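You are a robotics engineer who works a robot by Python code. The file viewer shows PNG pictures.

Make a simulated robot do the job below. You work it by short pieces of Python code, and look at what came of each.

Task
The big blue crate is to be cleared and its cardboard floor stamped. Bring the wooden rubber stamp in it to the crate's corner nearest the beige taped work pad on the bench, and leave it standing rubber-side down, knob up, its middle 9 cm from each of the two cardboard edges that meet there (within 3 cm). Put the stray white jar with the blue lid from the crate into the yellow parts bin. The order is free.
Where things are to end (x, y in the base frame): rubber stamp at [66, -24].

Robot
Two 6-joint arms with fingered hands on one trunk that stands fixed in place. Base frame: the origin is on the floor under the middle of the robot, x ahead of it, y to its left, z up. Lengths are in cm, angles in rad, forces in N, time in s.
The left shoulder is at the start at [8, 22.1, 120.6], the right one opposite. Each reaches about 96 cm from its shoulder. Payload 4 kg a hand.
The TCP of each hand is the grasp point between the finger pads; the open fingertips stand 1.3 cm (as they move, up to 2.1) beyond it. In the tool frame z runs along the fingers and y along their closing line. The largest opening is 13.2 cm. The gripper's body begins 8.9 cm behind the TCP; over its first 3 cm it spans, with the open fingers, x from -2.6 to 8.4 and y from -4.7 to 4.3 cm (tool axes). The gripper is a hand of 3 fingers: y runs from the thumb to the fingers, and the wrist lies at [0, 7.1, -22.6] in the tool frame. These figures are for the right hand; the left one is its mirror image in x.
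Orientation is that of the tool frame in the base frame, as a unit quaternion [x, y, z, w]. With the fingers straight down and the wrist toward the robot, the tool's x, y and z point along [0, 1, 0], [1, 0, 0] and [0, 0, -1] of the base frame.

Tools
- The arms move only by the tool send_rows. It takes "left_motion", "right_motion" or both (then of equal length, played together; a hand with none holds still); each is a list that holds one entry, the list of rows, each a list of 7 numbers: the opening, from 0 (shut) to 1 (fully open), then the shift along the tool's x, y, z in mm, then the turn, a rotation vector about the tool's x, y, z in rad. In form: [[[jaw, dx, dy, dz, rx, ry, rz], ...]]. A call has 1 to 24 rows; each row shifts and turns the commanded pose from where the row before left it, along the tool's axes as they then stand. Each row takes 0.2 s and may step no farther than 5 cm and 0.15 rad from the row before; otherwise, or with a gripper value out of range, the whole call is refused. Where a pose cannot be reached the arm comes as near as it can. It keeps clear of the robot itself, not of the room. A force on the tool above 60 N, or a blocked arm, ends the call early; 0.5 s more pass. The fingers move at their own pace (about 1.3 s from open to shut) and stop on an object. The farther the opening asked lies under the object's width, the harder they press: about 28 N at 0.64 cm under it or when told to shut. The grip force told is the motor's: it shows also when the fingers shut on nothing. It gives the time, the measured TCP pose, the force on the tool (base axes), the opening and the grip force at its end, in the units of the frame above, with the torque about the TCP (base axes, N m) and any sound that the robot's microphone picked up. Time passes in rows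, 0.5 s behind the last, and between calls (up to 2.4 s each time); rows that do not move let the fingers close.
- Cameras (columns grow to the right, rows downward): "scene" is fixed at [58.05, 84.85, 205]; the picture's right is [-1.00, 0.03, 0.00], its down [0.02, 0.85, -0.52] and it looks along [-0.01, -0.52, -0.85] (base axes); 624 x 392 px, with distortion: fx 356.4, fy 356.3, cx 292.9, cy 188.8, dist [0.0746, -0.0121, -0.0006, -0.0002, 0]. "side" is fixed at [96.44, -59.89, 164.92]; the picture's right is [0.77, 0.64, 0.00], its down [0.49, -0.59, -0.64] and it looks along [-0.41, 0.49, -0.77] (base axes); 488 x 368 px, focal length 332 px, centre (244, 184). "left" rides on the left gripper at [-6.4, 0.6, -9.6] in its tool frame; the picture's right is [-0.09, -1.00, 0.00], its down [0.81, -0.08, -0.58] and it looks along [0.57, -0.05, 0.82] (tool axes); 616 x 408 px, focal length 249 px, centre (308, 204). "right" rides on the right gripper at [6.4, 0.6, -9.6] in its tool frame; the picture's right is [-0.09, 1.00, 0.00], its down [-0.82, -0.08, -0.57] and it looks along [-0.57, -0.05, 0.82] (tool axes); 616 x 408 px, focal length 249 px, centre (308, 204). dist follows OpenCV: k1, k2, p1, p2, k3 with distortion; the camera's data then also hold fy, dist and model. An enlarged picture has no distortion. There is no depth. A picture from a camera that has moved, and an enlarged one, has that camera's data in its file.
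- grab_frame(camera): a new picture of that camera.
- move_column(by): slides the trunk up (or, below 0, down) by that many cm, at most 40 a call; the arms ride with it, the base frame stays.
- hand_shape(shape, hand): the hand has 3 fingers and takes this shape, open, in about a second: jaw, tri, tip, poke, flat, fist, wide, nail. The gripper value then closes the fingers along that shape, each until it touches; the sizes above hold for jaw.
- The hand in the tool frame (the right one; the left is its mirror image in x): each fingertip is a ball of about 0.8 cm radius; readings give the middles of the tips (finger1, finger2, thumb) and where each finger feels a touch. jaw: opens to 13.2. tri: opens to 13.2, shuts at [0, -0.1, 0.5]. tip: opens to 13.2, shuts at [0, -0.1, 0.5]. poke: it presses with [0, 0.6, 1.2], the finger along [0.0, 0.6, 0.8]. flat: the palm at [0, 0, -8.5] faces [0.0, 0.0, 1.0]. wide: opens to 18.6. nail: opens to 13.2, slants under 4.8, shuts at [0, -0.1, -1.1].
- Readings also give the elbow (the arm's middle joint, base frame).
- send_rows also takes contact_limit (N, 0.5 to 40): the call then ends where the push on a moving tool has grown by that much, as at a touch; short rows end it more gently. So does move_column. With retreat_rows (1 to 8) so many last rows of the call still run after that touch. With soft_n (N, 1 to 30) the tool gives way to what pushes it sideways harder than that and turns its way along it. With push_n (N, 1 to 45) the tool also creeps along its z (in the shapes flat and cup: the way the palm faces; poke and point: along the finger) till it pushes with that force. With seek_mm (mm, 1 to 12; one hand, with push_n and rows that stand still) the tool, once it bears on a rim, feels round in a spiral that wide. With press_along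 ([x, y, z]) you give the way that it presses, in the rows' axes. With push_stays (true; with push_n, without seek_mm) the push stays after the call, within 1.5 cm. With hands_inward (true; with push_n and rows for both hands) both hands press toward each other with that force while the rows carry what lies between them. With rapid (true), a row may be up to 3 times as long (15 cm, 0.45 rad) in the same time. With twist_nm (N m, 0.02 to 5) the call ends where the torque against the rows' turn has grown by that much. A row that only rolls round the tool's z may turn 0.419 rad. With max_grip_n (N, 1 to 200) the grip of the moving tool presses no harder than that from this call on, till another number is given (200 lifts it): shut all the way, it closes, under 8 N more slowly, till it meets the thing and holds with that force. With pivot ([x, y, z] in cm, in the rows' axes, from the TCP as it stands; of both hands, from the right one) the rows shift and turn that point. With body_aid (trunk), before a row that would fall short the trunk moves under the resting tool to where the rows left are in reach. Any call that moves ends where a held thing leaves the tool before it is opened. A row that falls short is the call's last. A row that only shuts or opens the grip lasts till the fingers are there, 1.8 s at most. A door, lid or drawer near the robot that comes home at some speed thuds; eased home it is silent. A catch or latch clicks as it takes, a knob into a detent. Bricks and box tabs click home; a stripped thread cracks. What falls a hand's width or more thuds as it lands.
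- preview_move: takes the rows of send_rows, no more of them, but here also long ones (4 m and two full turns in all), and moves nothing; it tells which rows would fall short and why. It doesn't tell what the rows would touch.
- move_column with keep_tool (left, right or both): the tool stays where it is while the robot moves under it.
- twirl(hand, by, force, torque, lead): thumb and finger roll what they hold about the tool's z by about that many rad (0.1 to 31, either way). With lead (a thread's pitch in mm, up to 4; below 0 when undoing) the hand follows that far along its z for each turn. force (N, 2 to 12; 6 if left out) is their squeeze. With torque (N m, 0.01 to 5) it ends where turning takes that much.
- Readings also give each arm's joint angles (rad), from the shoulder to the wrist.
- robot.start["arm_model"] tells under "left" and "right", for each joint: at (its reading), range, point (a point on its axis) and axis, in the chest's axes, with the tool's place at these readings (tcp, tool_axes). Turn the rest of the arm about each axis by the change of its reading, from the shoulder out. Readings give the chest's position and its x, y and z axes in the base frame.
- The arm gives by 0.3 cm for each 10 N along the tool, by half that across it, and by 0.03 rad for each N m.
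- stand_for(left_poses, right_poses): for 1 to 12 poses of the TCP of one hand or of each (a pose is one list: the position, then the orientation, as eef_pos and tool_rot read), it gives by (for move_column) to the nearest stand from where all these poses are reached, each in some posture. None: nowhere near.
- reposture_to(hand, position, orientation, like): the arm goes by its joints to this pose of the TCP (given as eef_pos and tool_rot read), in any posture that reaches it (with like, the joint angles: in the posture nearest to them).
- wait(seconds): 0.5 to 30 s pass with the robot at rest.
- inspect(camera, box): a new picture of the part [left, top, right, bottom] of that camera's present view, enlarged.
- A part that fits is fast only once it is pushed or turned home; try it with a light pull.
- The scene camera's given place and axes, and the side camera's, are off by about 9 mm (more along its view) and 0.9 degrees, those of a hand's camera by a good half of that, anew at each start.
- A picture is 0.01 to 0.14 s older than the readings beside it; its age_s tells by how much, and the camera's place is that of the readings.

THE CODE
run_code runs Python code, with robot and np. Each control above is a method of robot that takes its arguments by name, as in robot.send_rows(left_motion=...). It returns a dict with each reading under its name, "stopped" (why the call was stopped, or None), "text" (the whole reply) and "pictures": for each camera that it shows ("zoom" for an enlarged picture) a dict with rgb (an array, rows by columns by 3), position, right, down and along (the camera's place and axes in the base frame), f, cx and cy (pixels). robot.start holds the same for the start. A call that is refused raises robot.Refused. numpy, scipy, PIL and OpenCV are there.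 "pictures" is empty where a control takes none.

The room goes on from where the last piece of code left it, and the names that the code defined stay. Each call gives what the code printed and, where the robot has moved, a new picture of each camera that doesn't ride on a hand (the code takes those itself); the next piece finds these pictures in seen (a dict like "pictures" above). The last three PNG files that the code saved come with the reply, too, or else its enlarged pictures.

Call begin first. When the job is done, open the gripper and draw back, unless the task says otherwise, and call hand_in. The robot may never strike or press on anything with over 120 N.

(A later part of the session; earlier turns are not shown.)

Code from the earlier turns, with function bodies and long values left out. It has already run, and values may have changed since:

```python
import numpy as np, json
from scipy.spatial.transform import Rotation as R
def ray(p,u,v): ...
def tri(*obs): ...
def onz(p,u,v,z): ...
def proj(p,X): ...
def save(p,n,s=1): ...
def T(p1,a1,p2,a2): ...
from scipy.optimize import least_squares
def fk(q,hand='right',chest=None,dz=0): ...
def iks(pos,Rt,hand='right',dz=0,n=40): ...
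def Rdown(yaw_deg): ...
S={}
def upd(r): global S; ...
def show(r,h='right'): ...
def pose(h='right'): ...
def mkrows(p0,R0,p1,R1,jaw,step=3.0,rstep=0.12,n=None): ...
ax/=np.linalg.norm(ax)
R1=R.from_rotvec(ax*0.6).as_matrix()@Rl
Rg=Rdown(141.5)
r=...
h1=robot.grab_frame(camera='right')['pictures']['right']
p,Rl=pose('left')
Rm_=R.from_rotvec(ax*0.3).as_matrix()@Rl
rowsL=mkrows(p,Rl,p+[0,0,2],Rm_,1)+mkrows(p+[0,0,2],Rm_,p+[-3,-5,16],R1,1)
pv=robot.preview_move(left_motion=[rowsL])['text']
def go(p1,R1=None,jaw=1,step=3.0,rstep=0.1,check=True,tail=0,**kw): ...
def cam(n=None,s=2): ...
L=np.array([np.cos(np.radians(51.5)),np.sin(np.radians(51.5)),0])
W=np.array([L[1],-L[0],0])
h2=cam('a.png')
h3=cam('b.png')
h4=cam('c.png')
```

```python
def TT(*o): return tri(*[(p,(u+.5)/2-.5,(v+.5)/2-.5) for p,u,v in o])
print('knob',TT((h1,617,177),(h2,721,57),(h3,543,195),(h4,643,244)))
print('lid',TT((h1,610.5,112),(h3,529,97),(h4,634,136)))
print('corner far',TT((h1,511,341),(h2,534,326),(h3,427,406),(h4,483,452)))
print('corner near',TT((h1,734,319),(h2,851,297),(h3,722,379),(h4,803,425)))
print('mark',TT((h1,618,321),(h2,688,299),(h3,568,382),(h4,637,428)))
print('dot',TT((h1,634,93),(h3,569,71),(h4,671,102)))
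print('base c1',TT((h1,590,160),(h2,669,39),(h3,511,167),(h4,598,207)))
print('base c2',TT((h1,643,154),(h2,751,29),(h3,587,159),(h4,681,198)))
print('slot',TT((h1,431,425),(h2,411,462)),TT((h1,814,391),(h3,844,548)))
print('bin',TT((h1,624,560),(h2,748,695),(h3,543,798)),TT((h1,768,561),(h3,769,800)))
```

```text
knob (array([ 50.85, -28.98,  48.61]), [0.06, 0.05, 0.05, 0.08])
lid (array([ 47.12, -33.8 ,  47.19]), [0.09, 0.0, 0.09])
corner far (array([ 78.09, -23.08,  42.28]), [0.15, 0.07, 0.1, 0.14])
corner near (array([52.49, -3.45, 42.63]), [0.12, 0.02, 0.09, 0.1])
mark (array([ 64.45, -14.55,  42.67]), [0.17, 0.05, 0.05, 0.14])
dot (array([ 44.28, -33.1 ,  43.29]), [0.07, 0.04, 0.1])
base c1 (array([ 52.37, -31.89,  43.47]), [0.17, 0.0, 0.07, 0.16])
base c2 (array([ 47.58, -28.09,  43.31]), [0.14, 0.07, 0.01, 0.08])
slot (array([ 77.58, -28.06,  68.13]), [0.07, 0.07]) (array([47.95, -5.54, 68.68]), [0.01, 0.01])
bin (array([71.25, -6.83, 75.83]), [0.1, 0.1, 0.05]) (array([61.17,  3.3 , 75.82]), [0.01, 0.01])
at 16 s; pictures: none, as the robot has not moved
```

```python
C0=np.array([78.09,-23.08,0]);eW=np.array([-0.7936,0.6085,0]);eL=np.array([-0.6085,-0.7936,0])
def cr(a,b,z): return C0+a*eW+b*eL+[0,0,z]
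rim=[cr(33.5+o,b,68.7) for b in np.arange(-3,58,.5) for o in (0,2.5)]+[cr(-1.2,b,68.7) for b in np.arange(-3,58,.5)]+[cr(a,-3,68.7) for a in np.arange(-1,34,.5)]
rim=np.array(rim)
def segd(P,a,b):
    t=np.clip((P-a)@(b-a)/((b-a)@(b-a)),0,1);return np.linalg.norm(P-a-t[:,None]*(b-a),axis=1).min()
def Rt(yaw,tilt=0): return Rdown(yaw)@R.from_rotvec([np.radians(tilt),0,0]).as_matrix()
def rep(name,pos,Rr,dz,n=10):
    for q in iks(np.array(pos,float),Rr,dz=dz,n=n):
        pts=fk(q,dz=dz)[2]
        print(name,dz,q,'wr',pts[5],'fore',round(segd(rim,pts[4],pts[5]),1),round(segd(rim,pts[3],pts[4]),1),'hand',round(segd(rim,pts[5],pts[6]),1))
for tilt in (0,-10):
    for dz in (6,9): rep(f'stamp t{tilt}',[50.85,-29,48.3],Rt(140,tilt),dz)
    for dz in (-8,-5): rep(f'place t{tilt}',[65.7,-24.4,48.3],Rt(140,tilt),dz)
for yaw in (52,232):
    rep(f'jar {yaw}',[47.1,-33.8,45.5],Rt(yaw),2)
for yaw in (45,135,225,235):
    rep(f'bin {yaw}',[73,4,80],Rt(yaw),0)
    rep(f'overbin {yaw}',[73,4,98],Rt(yaw),0)
```

```text
stamp t0 6 [0.06 0.13 0.   0.96 2.43 0.63 1.12] wr [ 45.44 -24.46  70.86] fore 6.3 14.2 hand 8.7
stamp t0 6 [ 0.06  0.13  0.    0.96 -0.71 -0.63 -2.02] wr [ 45.43 -24.45  70.85] fore 6.3 14.2 hand 8.7
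stamp t0 9 [0.06 0.21 0.   0.74 2.28 0.53 1.3 ] wr [ 45.44 -24.46  70.86] fore 7.1 16.3 hand 8.7
stamp t0 9 [ 0.06  0.21  0.    0.74 -0.86 -0.53 -1.84] wr [ 45.43 -24.46  70.85] fore 7.1 16.3 hand 8.7
place t0 -8 [-0.04  0.43  0.    0.98  2.58  0.94  0.97] wr [ 60.29 -19.86  70.86] fore 5.7 5.8 hand 11.3
place t0 -8 [-0.04  0.43  0.    0.98 -0.57 -0.94 -2.17] wr [ 60.28 -19.85  70.85] fore 5.7 5.8 hand 11.3
place t0 -5 [-0.04  0.47  0.    0.83  2.52  0.84  1.05] wr [ 60.29 -19.86  70.86] fore 8.0 8.5 hand 11.3
place t0 -5 [-0.04  0.47  0.    0.82 -0.62 -0.84 -2.09] wr [ 60.28 -19.85  70.85] fore 8.0 8.5 hand 11.3
stamp t-10 6 [0.12 0.23 0.   0.87 2.7  0.69 0.86] wr [ 48.52 -27.05  71.74] fore 9.0 14.0 hand 12.8
stamp t-10 6 [ 0.12  0.23  0.    0.87 -0.44 -0.69 -2.28] wr [ 48.52 -27.04  71.74] fore 9.0 14.0 hand 12.8
stamp t-10 9 [0.12 0.32 0.   0.61 2.59 0.55 0.99] wr [ 48.52 -27.05  71.74] fore 10.4 16.9 hand 12.8
stamp t-10 9 [ 0.12  0.32  0.    0.61 -0.55 -0.55 -2.15] wr [ 48.52 -27.04  71.74] fore 10.4 16.9 hand 12.8
place t-10 -8 [0.01 0.54 0.   0.83 2.75 0.99 0.85] wr [ 63.37 -22.45  71.74] fore 8.4 8.4 hand 10.2
place t-10 -8 [ 0.01  0.54  0.    0.83 -0.39 -0.99 -2.3 ] wr [ 63.37 -22.44  71.74] fore 8.4 8.4 hand 10.2
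place t-10 -5 [0.01 0.6  0.   0.63 2.71 0.86 0.91] wr [ 63.37 -22.45  71.74] fore 11.5 11.5 hand 10.2
place t-10 -5 [ 0.01  0.6   0.    0.63 -0.43 -0.86 -2.23] wr [ 63.37 -22.44  71.74] fore 11.5 11.5 hand 10.2
jar 52 2 [0.14 0.34 0.   0.71 2.55 1.47 2.29] wr [ 51.45 -28.23  68.06] fore 8.0 11.0 hand 15.5
jar 52 2 [ 0.14  0.34  0.    0.71 -0.59 -1.47 -0.86] wr [ 51.45 -28.23  68.05] fore 8.0 11.0 hand 15.5
jar 232 2 [ 0.46  0.15  0.    0.98  0.78 -1.11  1.42] wr [ 42.75 -39.37  68.06] fore 6.0 9.6 hand 15.4
jar 232 2 [ 0.46  0.15  0.    0.98 -2.36  1.11 -1.72] wr [ 42.75 -39.37  68.05] fore 6.0 9.6 hand 15.4
bin 135 0 [-0.48  0.97  0.    0.71  2.48  1.46  1.26] wr [ 68.01   8.99 102.56] fore 31.3 31.3 hand 32.6
bin 135 0 [-0.48  0.97  0.    0.71 -0.66 -1.46 -1.88] wr [ 68.     9.   102.55] fore 31.3 31.3 hand 32.6
overbin 135 0 [-0.48  1.13  0.    0.93  2.47  1.76  1.03] wr [ 68.     8.99 120.56] fore 41.0 39.6 hand 49.1
overbin 135 0 [-0.48  1.13  0.    0.93 -0.67 -1.76 -2.11] wr [ 68.     9.   120.55] fore 41.0 39.6 hand 49.1
bin 225 0 [-0.34  0.8   0.    1.04  0.3  -1.21  2.68] wr [ 68.    -0.99 102.56] fore 27.7 27.7 hand 31.3
bin 225 0 [-0.34  0.8   0.    1.04 -2.84  1.21 -0.46] wr [ 68.01  -1.   102.56] fore 27.7 27.7 hand 31.3
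overbin 225 0 [-0.34  1.    0.    1.2   0.28 -1.55  2.78] wr [ 68.    -0.99 120.56] fore 38.2 34.9 hand 48.2
overbin 225 0 [-0.34  1.    0.    1.2  -2.86  1.55 -0.36] wr [ 68.01  -1.   120.56] fore 38.2 34.9 hand 48.2
bin 235 0 [-0.32  0.82  0.    0.99  0.41 -1.25  2.49] wr [ 68.94  -1.79 102.56] fore 28.1 28.1 hand 31.3
bin 235 0 [-0.32  0.82  0.    0.99 -2.73  1.25 -0.65] wr [ 68.95  -1.79 102.56] fore 28.1 28.1 hand 31.3
overbin 235 0 [-0.32  1.02  0.    1.16  0.39 -1.58  2.63] wr [ 68.94  -1.79 120.56] fore 38.7 35.5 hand 48.2
overbin 235 0 [-0.32  1.02  0.    1.16 -2.75  1.58 -0.51] wr [ 68.95  -1.79 120.56] fore 38.7 35.5 hand 48.2
at 16 s; pictures: none, as the robot has not moved
```

```python
Rs=Rt(140,-10);K=np.array([50.85,-28.98,48.6])
go(K-Rs[:,2]*20,Rs,jaw=0.5,tail=3)
show(robot.move_column(by=-4))
go(K-Rs[:,2]*10,Rs,jaw=0.5,step=2,tail=3)
h5=cam('a.png')
print(S['right_fingertips'])
print(proj(h5,K)*2,proj(h5,[47.12,-33.8,47.19])*2)
z_=robot.inspect(camera="side",box=[110,130,290,320])['pictures']['zoom'];save(z_,'b.png',2)
```

```text
t 17.3 stop None pos [53.52, -31.13, 68.39] rot [-0.424, 0.901, 0.078, -0.039] F [-0.6, 0.2, 0.3] w 6.27 gf 0.0 q [0.162, 0.152, 0.0, 1.412, 2.855, 1.117, 0.597] elb [17.05, -23.5, 95.77] chest [0.36, 0.07, 132.45]
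   | right joints allow a turn about the tool's z of: [1.92, 0.0]
t 18.5 stop None pos [53.36, -31.06, 64.48] rot [-0.424, 0.901, 0.078, -0.039] F [0.0, 0.1, -0.6] w 6.55 gf 0.1 q [0.162, 0.152, 0.0, 1.408, 2.854, 1.114, 0.597] elb [17.21, -23.83, 92.03] chest [0.37, 0.04, 128.56]
t 20.0 stop None pos [52.33, -30.3, 58.54] rot [-0.42, 0.904, 0.077, -0.035] F [-0.3, -0.2, -0.3] w 6.55 gf 0.0 q [0.148, 0.15, 0.0, 1.232, 2.81, 0.944, 0.688] elb [17.35, -23.3, 92.16] chest [0.39, 0.06, 128.55]
   | right joints allow a turn about the tool's z of: [1.745, 0.0]
[[1.28, 4.08, 0.41], [-1.18, 4.04, 0.53], [0.0, -4.26, 0.39]]
[625.89 256.46] [597.3   72.64]
at 20 s; pictures: scene, side, a.png, b.png
```

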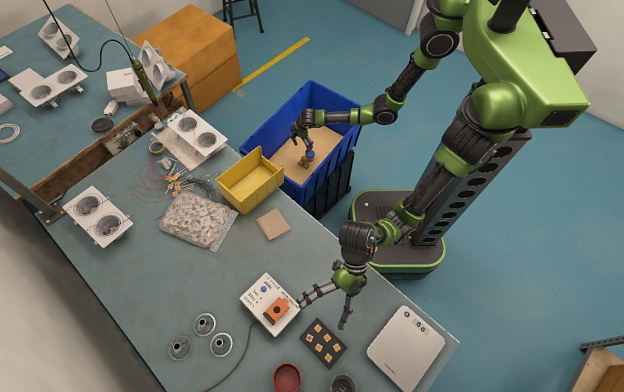

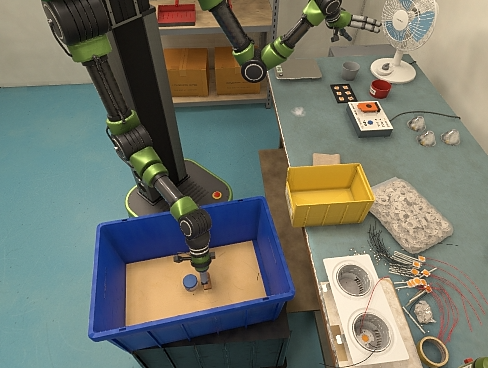

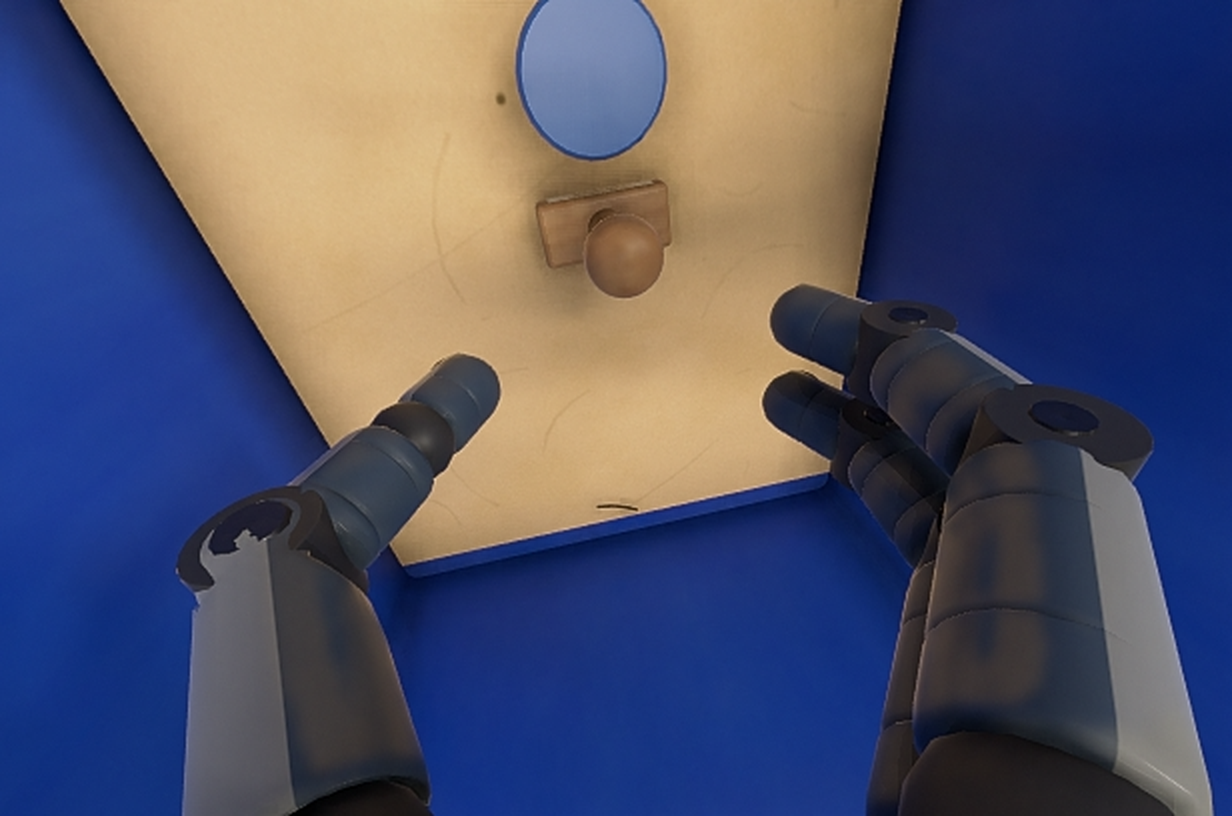

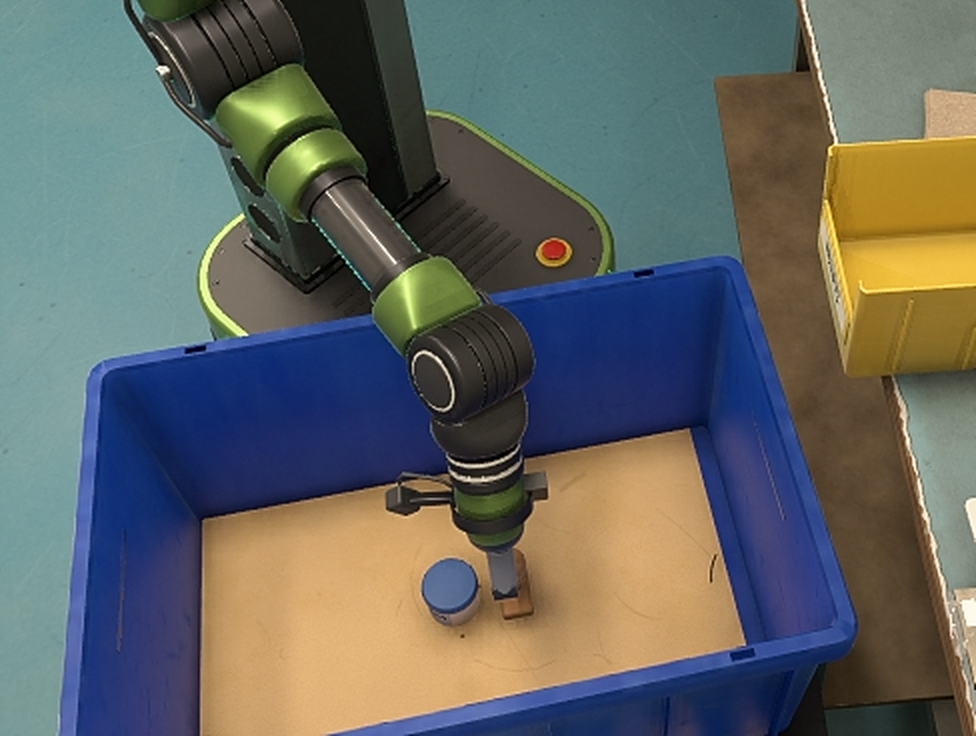

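```python
p,Rr=pose()
for t in S['right_fingertips']: print(proj(h5,p+Rr@np.array(t))*2+.5)
print('knob',TT((h1,617,177),(h2,721,57),(h3,543,195),(h4,643,244),(h5,624,255)))
print('corner',TT((h1,511,341),(h2,534,326),(h3,427,406),(h4,483,452),(h5,404,567)))
print('dot',TT((h1,580,118),(h4,582,142),(h5,500,98)))
go(K-Rs[:,2]*4.5,Rs,jaw=0.5,step=1.5,tail=3)
h6=cam('a.png')
p,Rr=pose()
for t in S['right_fingertips']: print(proj(h6,p+Rr@np.array(t))*2+.5)
print(proj(h6,K)*2+.5)
```

```text
[803.22 326.05]
[787.84 414.51]
[444.64 403.81]
knob (array([ 50.87, -28.98,  48.45]), [0.06, 0.07, 0.06, 0.09, 0.07])
corner (array([ 78.  , -23.12,  42.45]), [0.15, 0.06, 0.08, 0.16, 0.05])
dot (array([ 50.25, -35.61,  42.71]), [0.13, 0.15, 0.12])
t 21.5 stop None pos [51.39, -29.44, 52.89] rot [-0.42, 0.903, 0.082, -0.038] F [-0.4, 0.2, 0.0] w 6.55 gf 0.1 q [0.133, 0.195, 0.0, 0.998, 2.758, 0.784, 0.784] elb [18.99, -23.67, 92.63] chest [0.4, 0.06, 128.55]
   | right joints allow a turn about the tool's z of: [1.222, 0.0]
[790.74 324.54]
[777.07 412.21]
[437.06 402.15]
[610.05 318.01]
at 22 s; pictures: scene, side, a.png
```

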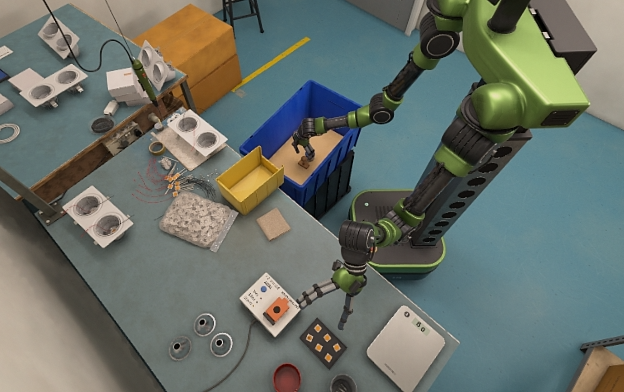

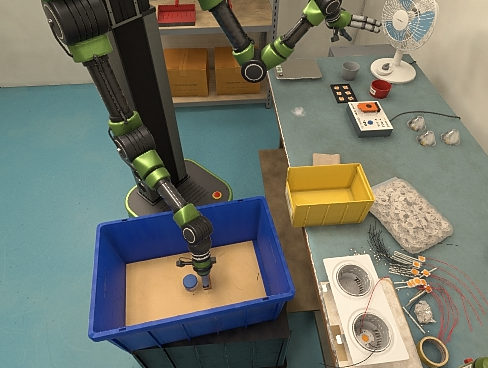

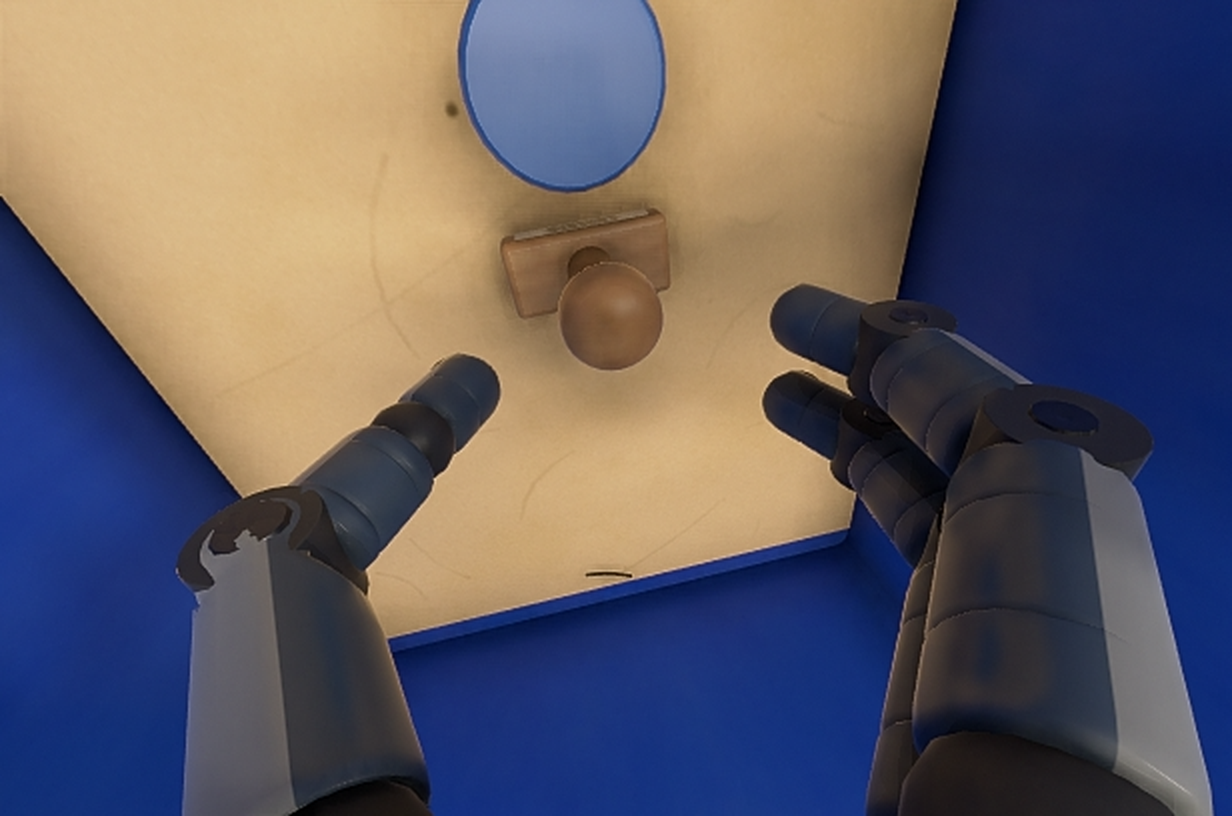

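```python
def nomcam(dp=np.zeros(3),dr=np.zeros(3)):
    al=np.array([-0.573,-0.052,0.818]);ri=np.array([-0.091,0.996,0.]);al/=np.linalg.norm(al);ri-=al*(ri@al);ri/=np.linalg.norm(ri);dn=np.cross(al,ri)
    Q=R.from_rotvec(dr).as_matrix()
    return dict(position=np.array([6.4,.6,-9.6])+dp,right=Q@ri,down=Q@dn,along=Q@al,f=248.6,cx=308.,cy=204.)
tips=[([1.2,4.06,.47],(803,317)),([-1.2,4.06,.47],(794,403)),([0,-4.2,.39],(465,388)),([1.2,7.42,.48],(948,305)),([-1.2,7.42,.48],(922,392)),([0,-7.5,.4],(336,402))]
for t,o in tips: print(proj(nomcam(),t)*2+.5,o)
def res(x):
    c=nomcam(x[:3],x[3:]);return np.r_[np.concatenate([(proj(c,t)*2+.5-o)/4 for t,o in tips]),x[:3]/.5,x[3:]/.009]
s=least_squares(res,np.zeros(6));print(s.x[:3],np.degrees(s.x[3:]),res(s.x)[:12]*4)
CAL=s.x
def fix(p):
    n=nomcam();c=nomcam(CAL[:3],CAL[3:])
    Rt_=np.c_[p['right'],p['down'],p['along']]@np.c_[n['right'],n['down'],n['along']].T
    o=dict(p);o['position']=p['position']+Rt_@CAL[:3]
    for k in ('right','down','along'): o[k]=Rt_@c[k]
    return o
def TF(*o): return TT(*[(fix(p),u,v) for p,u,v in o])
print('knob',TF((h1,617,177),(h2,721,57),(h3,543,195),(h4,643,244),(h5,624,255),(h6,611,316)),TF((h5,624,255),(h6,611,316)))
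print('knob raw',TT((h1,617,177),(h2,721,57),(h3,543,195),(h4,643,244),(h5,624,255),(h6,611,316)))
print('corner',TF((h1,511,341),(h2,534,326),(h3,427,406),(h4,483,452),(h5,404,567)))
print('lid',TF((h1,610.5,112),(h3,529,97),(h4,634,136)))
print('knob dia',103/2*((K-h6['position'])@h6['along'])/248.6)
```

```text
[792.88 326.72] (803, 317)
[782.06 414.1 ] (794, 403)
[443.66 401.22] (465, 388)
[948.64 313.77] (948, 305)
[920.19 403.78] (922, 392)
[312.99 411.04] (336, 402)
[ 0.06 -0.38 -0.52] [-0.12 -0.03  0.01] [-1.52  0.32 -3.87 -0.37 -1.11  2.36  3.02 -0.41  1.33  0.36  1.3  -1.82]
knob (array([ 51.11, -29.18,  48.79]), [0.06, 0.12, 0.06, 0.1, 0.15, 0.04]) (array([ 51.12, -29.36,  49.03]), [0.05, 0.05])
knob raw (array([ 50.86, -28.98,  48.47]), [0.07, 0.06, 0.06, 0.08, 0.08, 0.05])
corner (array([ 78.24, -23.33,  42.89]), [0.14, 0.07, 0.07, 0.15, 0.13])
lid (array([ 47.32, -34.  ,  47.7 ]), [0.08, 0.01, 0.08])
knob dia 3.127406069991954
at 22 s; pictures: none, as the robot has not moved
```

```python
K=np.array([51.1,-29.2,48.75])
go(K,Rs,jaw=0.5,step=1.0,tail=3,contact_limit=5)
h7=cam('a.png')
z_=robot.inspect(camera="side",box=[110,130,290,320])['pictures']['zoom'];save(z_,'b.png',2)
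```

```text
t 23.9 stop None pos [51.13, -29.12, 48.86] rot [-0.419, 0.904, 0.077, -0.037] F [-0.6, -0.2, 0.5] w 6.55 gf 0.1 q [0.122, 0.276, 0.0, 0.742, 2.648, 0.623, 0.923] elb [21.68, -23.62, 93.62] chest [0.41, 0.06, 128.55]
   | right joints allow a turn about the tool's z of: [0.698, -0.175]
at 24 s; pictures: scene, side, a.png, b.png
```

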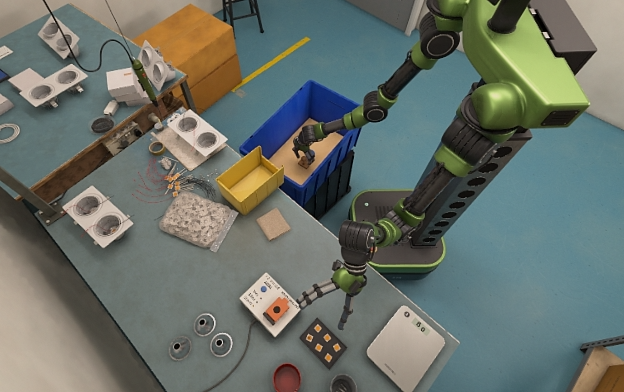

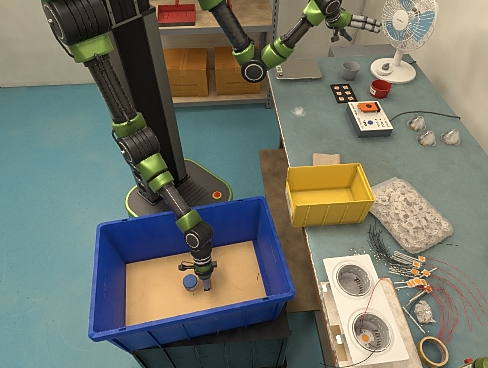

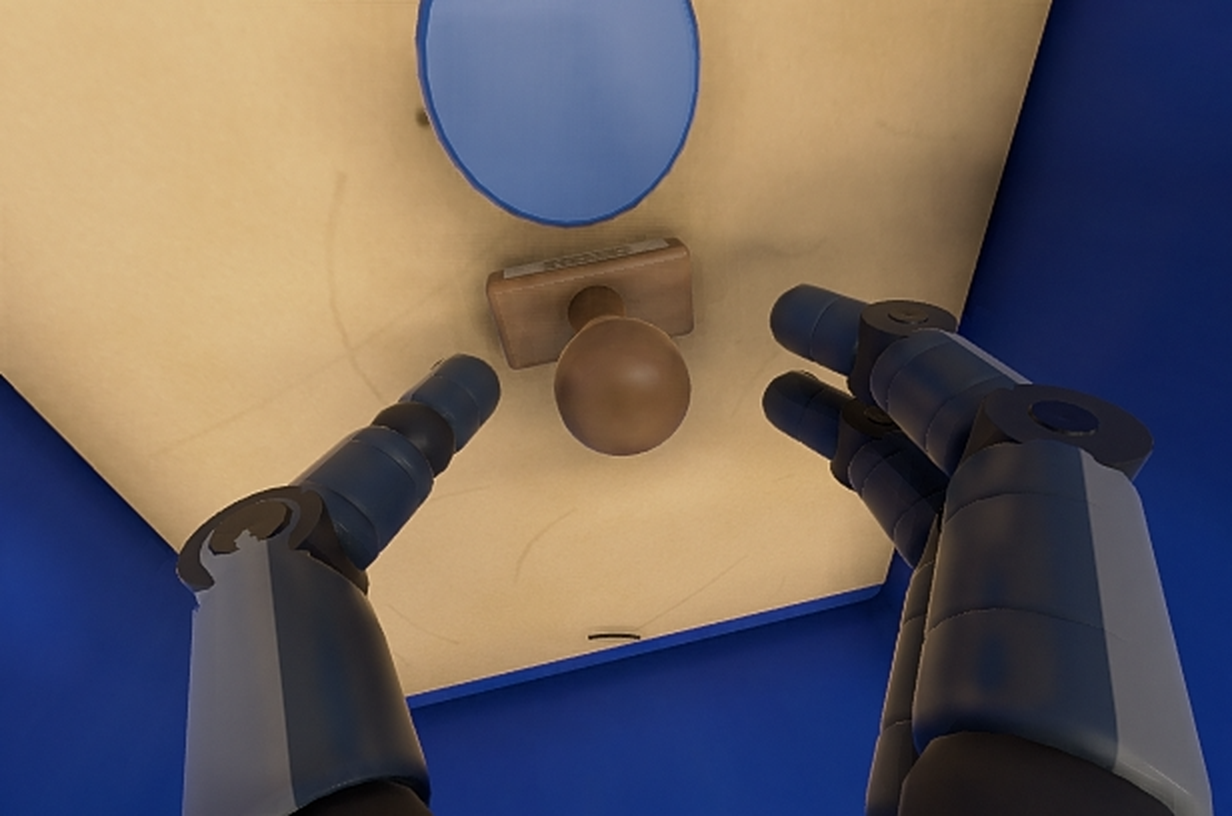

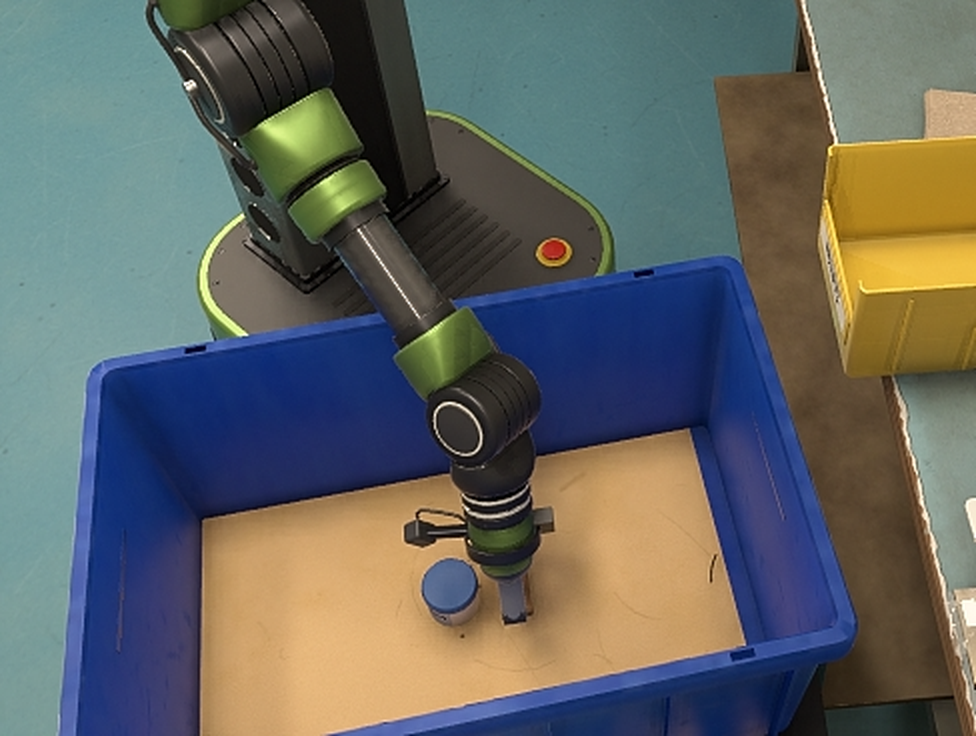

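```python
c=nomcam(CAL[:3],CAL[3:]);o,d=ray(c,622.5/2-.25,387/2-.25)
kt=o+d*(3.127*497.2/136);print('knob in tool',kt)
print(TF((h5,624,255),(h6,611,316),(h7,622.5,387)))
dx,dy=np.clip(kt[0],-.4,.4)*10,np.clip(kt[1]+.05,-.4,.4)*10
r=robot.send_rows(right_motion=[[[0.5,float(dx),float(dy),0,0,0,0],[0.42,0,0,0,0,0,0],[0.34,0,0,0,0,0,0],[0.3,0,0,0,0,0,0],[0.3,0,0,0,0,0,0]]]);show(r)
h8=cam('a.png')
```

```text
knob in tool [ 0.3  -0.18 -0.5 ]
(array([ 51.05, -29.54,  49.52]), [0.07, 0.06, 0.03])
t 25.8 stop None pos [51.11, -29.45, 48.75] rot [-0.419, 0.904, 0.077, -0.037] F [-0.6, -0.1, 0.2] w 4.12 gf 0.2 q [0.131, 0.278, 0.0, 0.735, 2.651, 0.614, 0.915] elb [21.83, -23.93, 93.6] chest [0.41, 0.06, 128.55]
   | right joints allow a turn about the tool's z of: [0.524, -0.175]
at 26 s; pictures: scene, side, a.png
```

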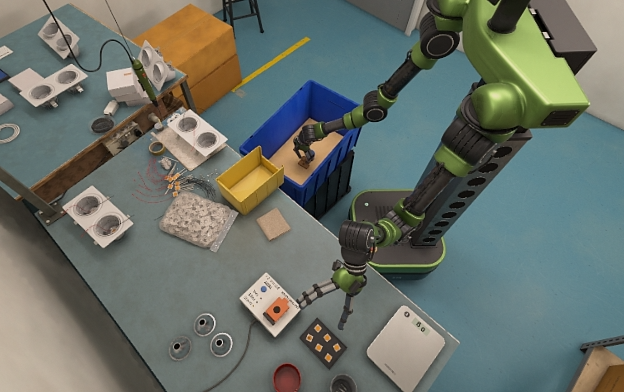

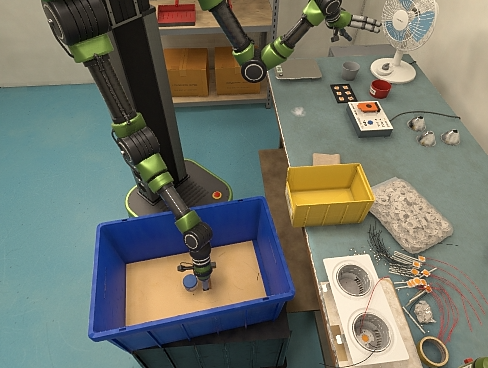

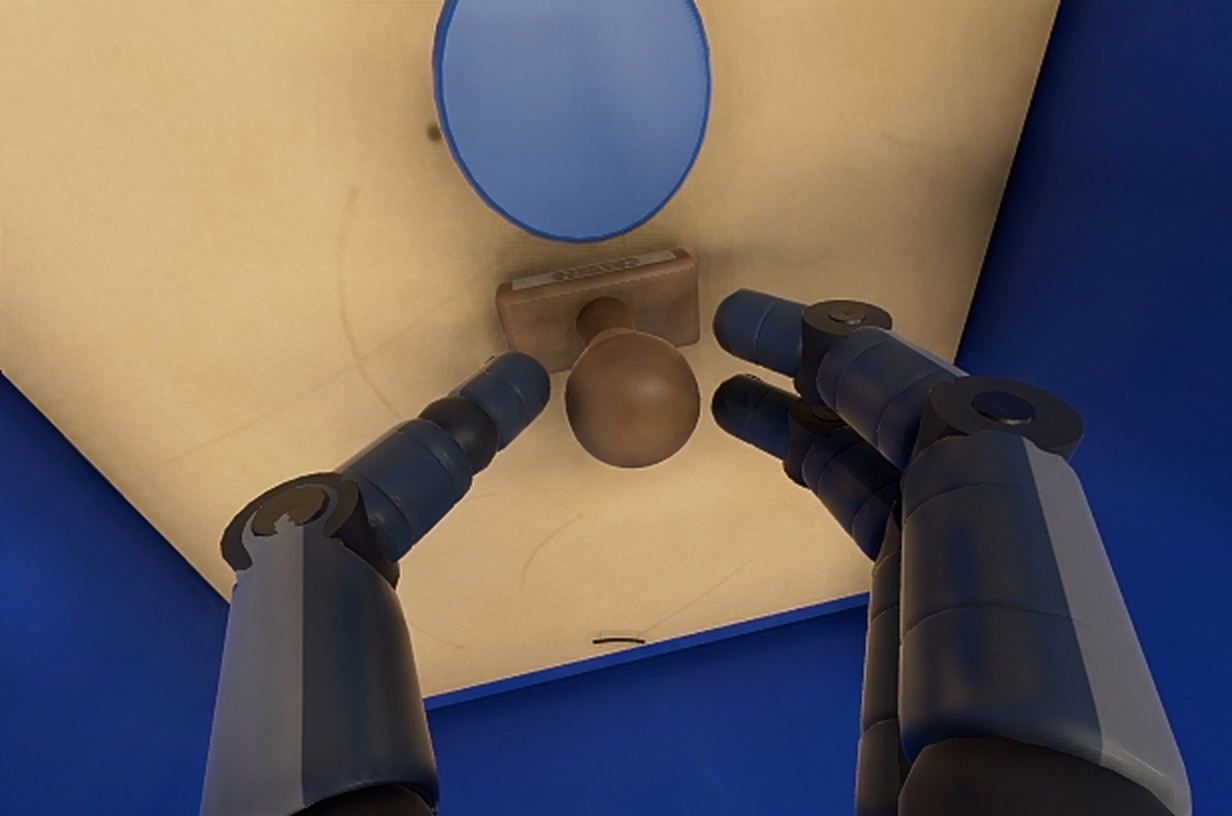

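```python
r=robot.send_rows(right_motion=[[[0.3,0,0,-3,0,0,0],[0.3,0,0,0,0,0,0],[0.26,0,0,0,0,0,0],[0.22,0,0,0,0,0,0],[0,0,0,0,0,0,0],[0,0,0,0,0,0,0],[0,0,0,0,0,0,0]]],max_grip_n=10);show(r)
print(r['text'])
h9=cam('a.png')
```

```text
t 28.4 stop None pos [51.18, -29.5, 48.96] rot [-0.419, 0.904, 0.077, -0.037] F [-0.6, -0.2, 0.3] w 2.51 gf 6.4 q [0.133, 0.274, 0.0, 0.749, 2.658, 0.623, 0.906] elb [21.5, -23.78, 93.43] chest [0.42, 0.05, 128.55]
   | right joints allow a turn about the tool's z of: [0.698, -0.175]
time: 28.4
left_eef_pos: [50.05, 63.47, 105.63]
left_tool_rot: [0.604, 0.603, 0.522, -0.008]
left_contact_force: [0.0, 0.2, 0.6]
left_mean force: [0.17, 0.08, -0.1]
left_torque: [-0.03, 0.02, -0.02]
left_grip_width: 13.2
left_grasp_force: 0.1
left_shape: jaw
left_fingertips: [[-1.19, 7.37, 0.48], [1.2, 7.42, 0.5], [0.0, -7.5, 0.42]]
left_joint angles: [0.651, 0.393, 0.0, 2.105, -0.599, -1.932, -0.757]
left_elbow: [21.98, 32.94, 95.44]
right_eef_pos: [51.18, -29.5, 48.96]
right_tool_rot: [-0.419, 0.904, 0.077, -0.037]
right_contact_force: [-0.6, -0.2, 0.3]
right_mean force: [-0.17, 0.15, 0.04]
right_torque: [-0.05, 0.02, -0.03]
right_grip_width: 2.51
right_grasp_force: 6.4
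right_shape: jaw
right_fingertips: [[1.26, 1.42, 0.53], [-1.17, 2.03, 0.49], [0.03, -2.08, 0.32]]
right_touch: [[0.73, 1.06, 0.17], [-0.86, 1.47, 0.33], [-0.08, -1.38, 0.22]]
right_joint angles: [0.133, 0.274, 0.0, 0.749, 2.658, 0.623, 0.906]
right_elbow: [21.5, -23.78, 93.43]
right joints allow a turn about the tool's z of: [0.698, -0.175]
trunk travel left (down, up): [-53.8, 30.2]
chest position: [0.42, 0.05, 128.55]
chest axes: [[1.0, 0.0, -0.0024], [0.0, 1.0, -0.0006], [0.0024, 0.0006, 1.0]]
at 28 s; pictures: scene, side, a.png
```

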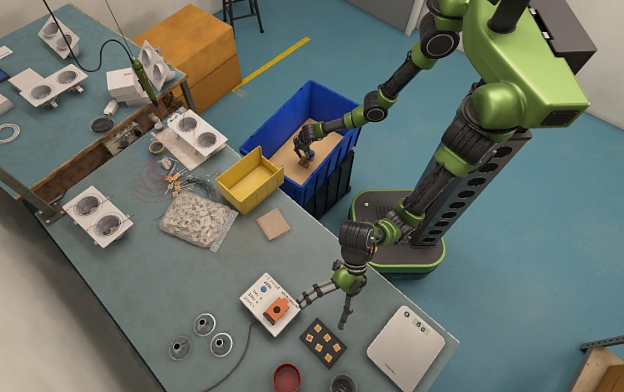

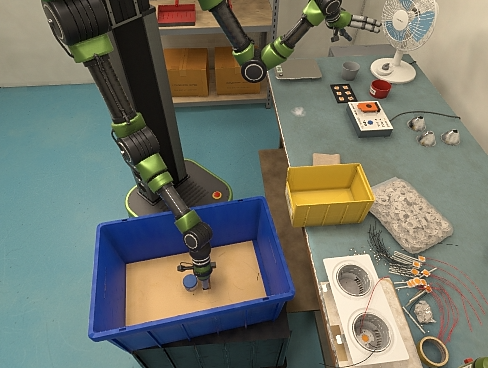

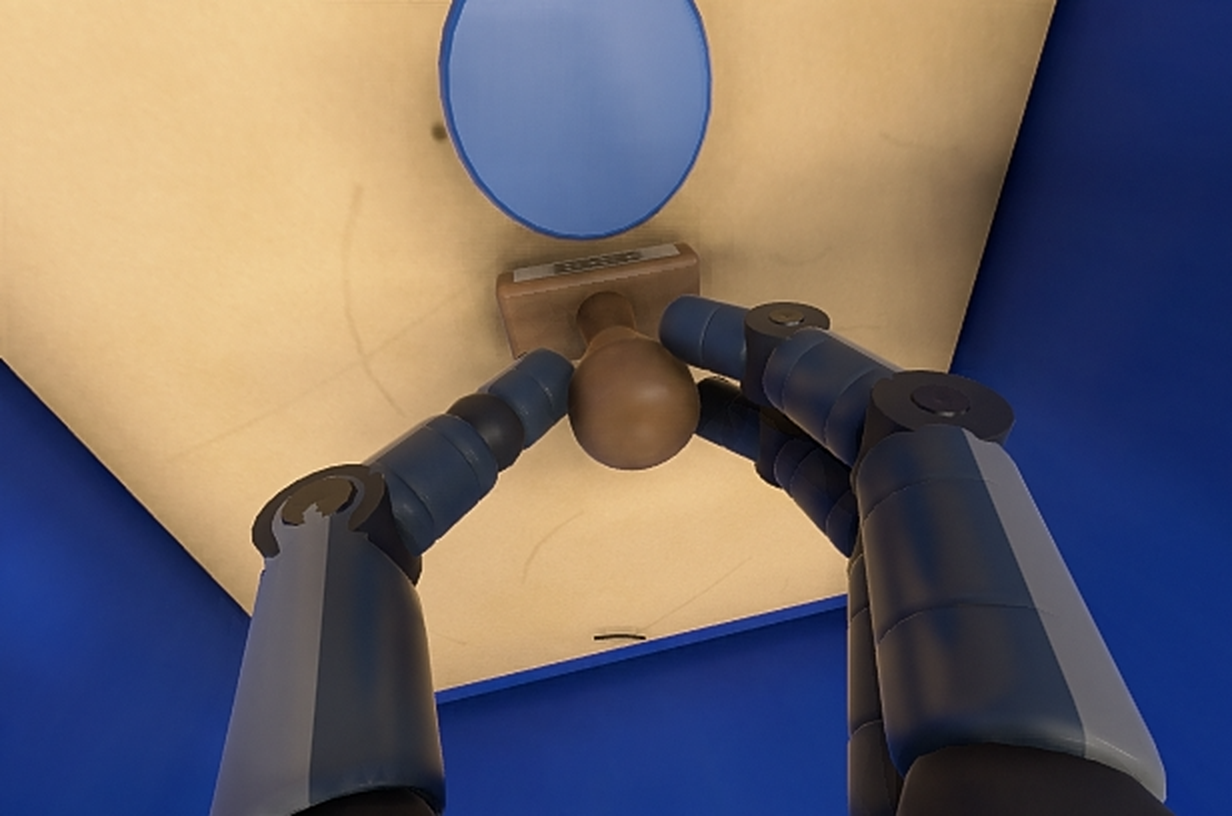

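```python
P_grasp=pose()[0].copy()
go(P_grasp+[0.3,0.4,5],Rs,jaw=0,step=1.0,tail=3)
print(S['right_fingertips'],S.get('right_touch'))
h10=cam('a.png')
z_=robot.inspect(camera="side",box=[165,245,245,305])['pictures']['zoom'];save(z_,'b.png',2)
z_=robot.inspect(camera="scene",box=[265,125,345,185])['pictures']['zoom'];save(z_,'c.png',2)
```

```text
t 30.8 stop None pos [51.37, -29.11, 53.95] rot [-0.424, 0.901, 0.081, -0.037] F [-0.2, -0.5, 0.0] w 2.32 gf 9.8 q [0.126, 0.168, 0.0, 1.072, 2.772, 0.82, 0.763] elb [17.86, -23.21, 92.3] chest [0.4, 0.05, 128.55]
   | right joints allow a turn about the tool's z of: [1.396, 0.0]
[[1.18, 1.29, 0.47], [-1.19, 1.9, 0.47], [0.03, -2.08, 0.32]] [[0.69, 0.97, 0.26], [-0.93, 1.46, 0.32], [-0.14, -1.42, 0.16]]
at 31 s; pictures: scene, side, a.png, b.png, c.png
```

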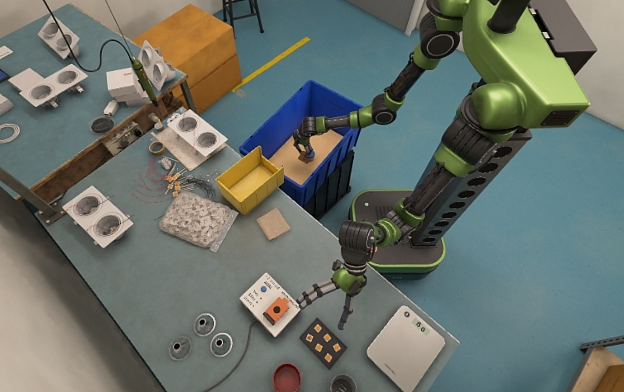

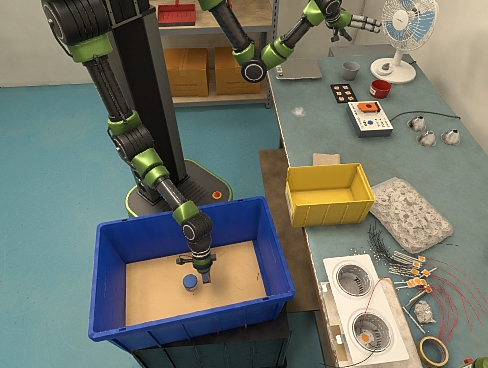

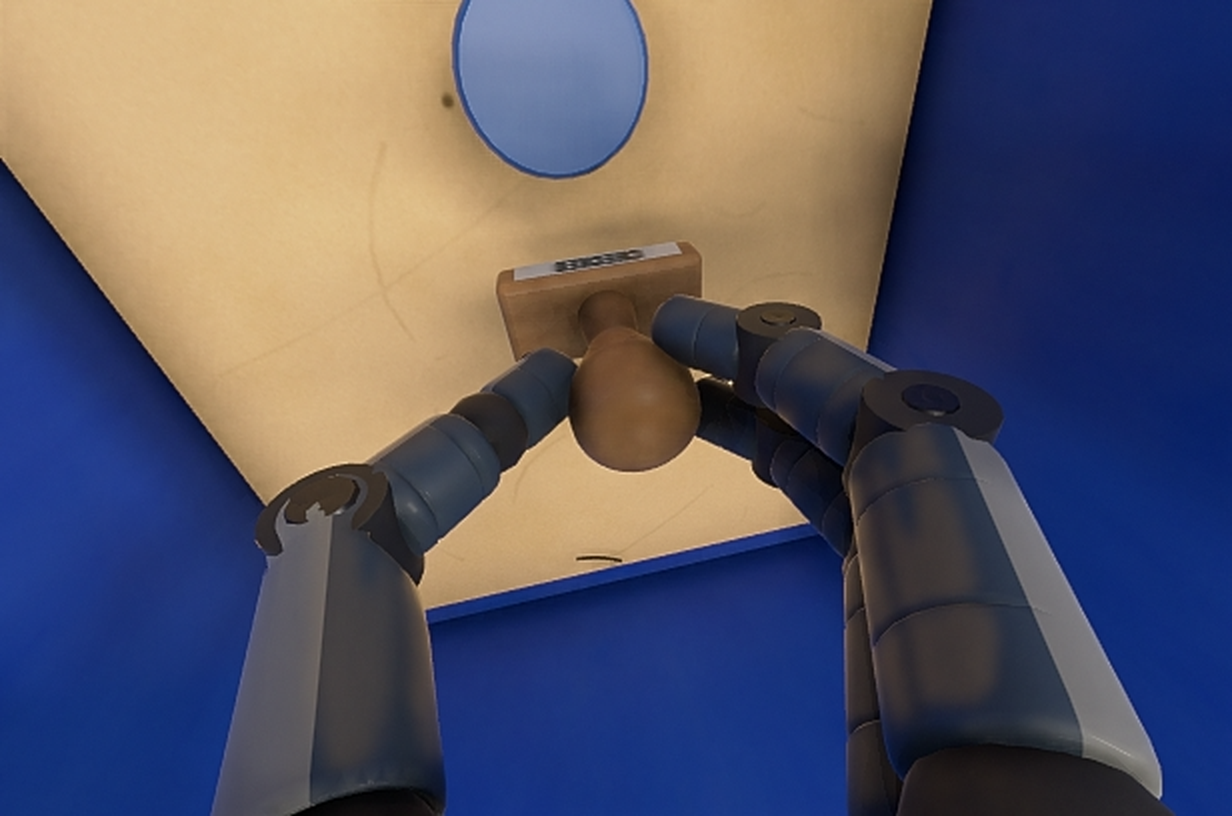

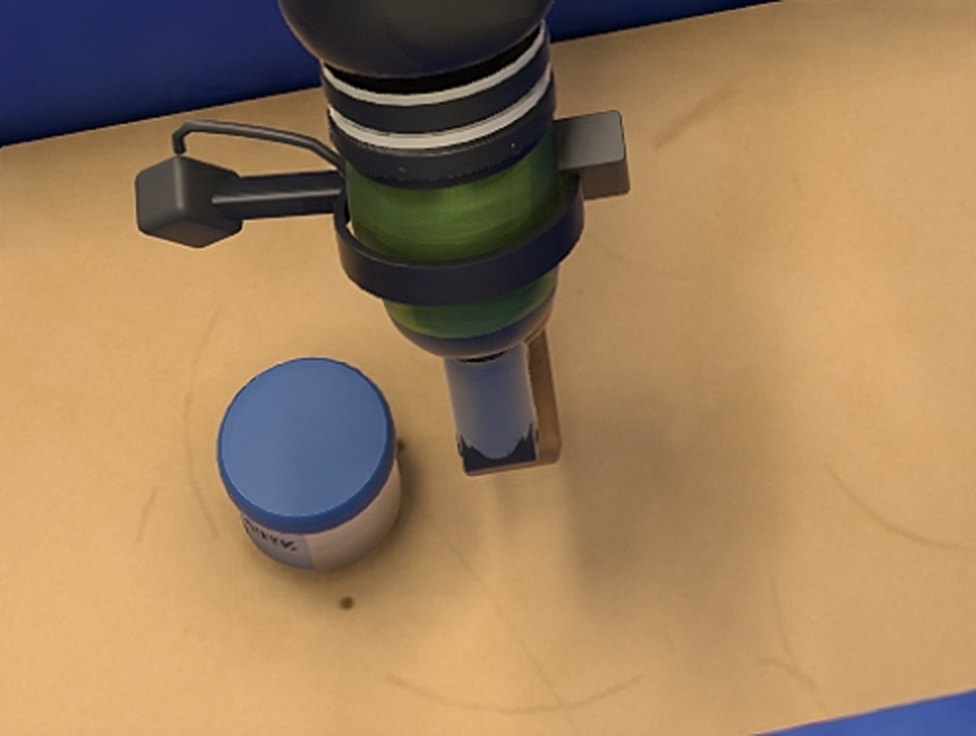

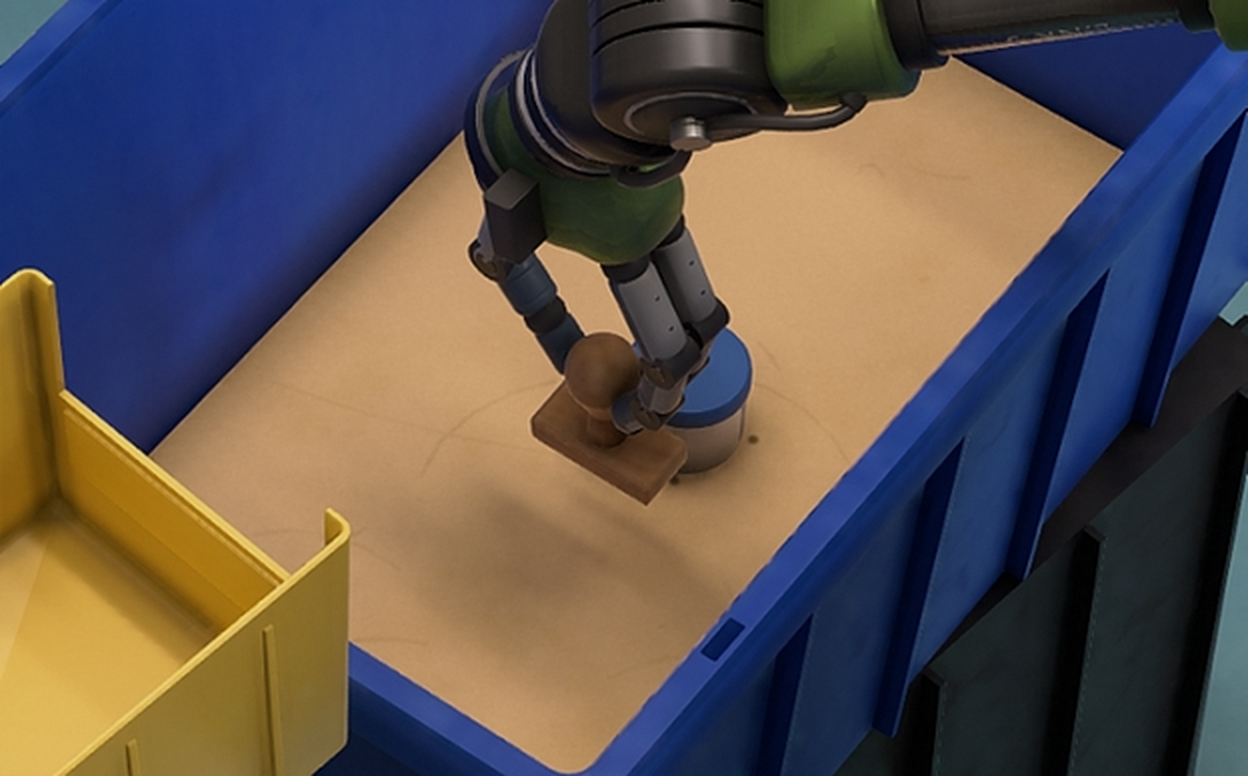

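```python
G=np.array([65.8,-24.4,0])
rep('g',[65.8,-24.4,58],Rs,-5.5,n=6); rep('g',[65.8,-24.4,49],Rs,-5.5,n=6); rep('g',[65.8,-24.4,70],Rs,8,n=6)
go([56,-26,66],Rs,jaw=0,step=2.0)
go(G+[0,0,71],Rs,jaw=0,step=2.0,tail=2)
show(robot.move_column(by=-13.5))
print(S['right_fingertips'],S.get('right_touch'))
h11=cam('a.png')
z_=robot.inspect(camera="side",box=[130,130,310,320])['pictures']['zoom'];save(z_,'b.png',2)
```

```text
g -5.5 [0.01 0.49 0.   1.12 2.79 1.22 0.75] wr [ 63.47 -22.45  81.44] fore 12.1 12.1 hand 11.8
g -5.5 [ 0.01  0.49  0.    1.12 -0.35 -1.22 -2.39] wr [ 63.47 -22.44  81.44] fore 12.1 12.1 hand 11.8
g -5.5 [0.01 0.58 0.   0.71 2.73 0.91 0.89] wr [ 63.47 -22.45  72.44] fore 10.9 10.9 hand 10.0
g -5.5 [ 0.01  0.58  0.    0.71 -0.41 -0.91 -2.26] wr [ 63.47 -22.44  72.44] fore 10.9 10.9 hand 10.0
g 8 [0.01 0.5  0.   1.07 2.79 1.17 0.76] wr [ 63.47 -22.45  93.44] fore 25.0 25.0 hand 21.0
g 8 [ 0.01  0.5   0.    1.07 -0.35 -1.17 -2.38] wr [ 63.47 -22.44  93.44] fore 25.0 25.0 hand 21.0
t 32.7 stop None pos [56.0, -25.87, 66.16] rot [-0.42, 0.903, 0.078, -0.035] F [0.0, -0.3, -0.2] w 2.28 gf 9.5 q [0.04, 0.199, 0.0, 1.396, 2.806, 1.183, 0.724] elb [19.29, -22.7, 92.35] chest [0.42, 0.07, 128.55]
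   | right joints allow a turn about the tool's z of: [1.745, 0.0]
t 34.6 stop None pos [65.77, -24.38, 70.77] rot [-0.424, 0.901, 0.081, -0.039] F [0.0, 0.5, -0.5] w 2.23 gf 10.1 q [0.009, 0.492, 0.0, 1.105, 2.798, 1.197, 0.745] elb [28.92, -22.12, 97.29] chest [0.32, 0.02, 128.64]
   | right joints allow a turn about the tool's z of: [1.047, 0.0]
t 36.8 stop None pos [65.9, -24.35, 57.35] rot [-0.424, 0.901, 0.081, -0.039] F [0.1, -0.5, -0.3] w 2.23 gf 10.3 q [0.009, 0.49, 0.0, 1.107, 2.798, 1.197, 0.745] elb [28.82, -22.24, 83.89] chest [0.33, 0.13, 115.27]
[[1.18, 1.29, 0.47], [-1.17, 1.88, 0.37], [0.02, -2.11, 0.42]] [[0.64, 0.89, 0.14], [-0.9, 1.47, 0.25], [-0.06, -1.5, 0.25]]
at 37 s; pictures: scene, side, a.png, b.png
```

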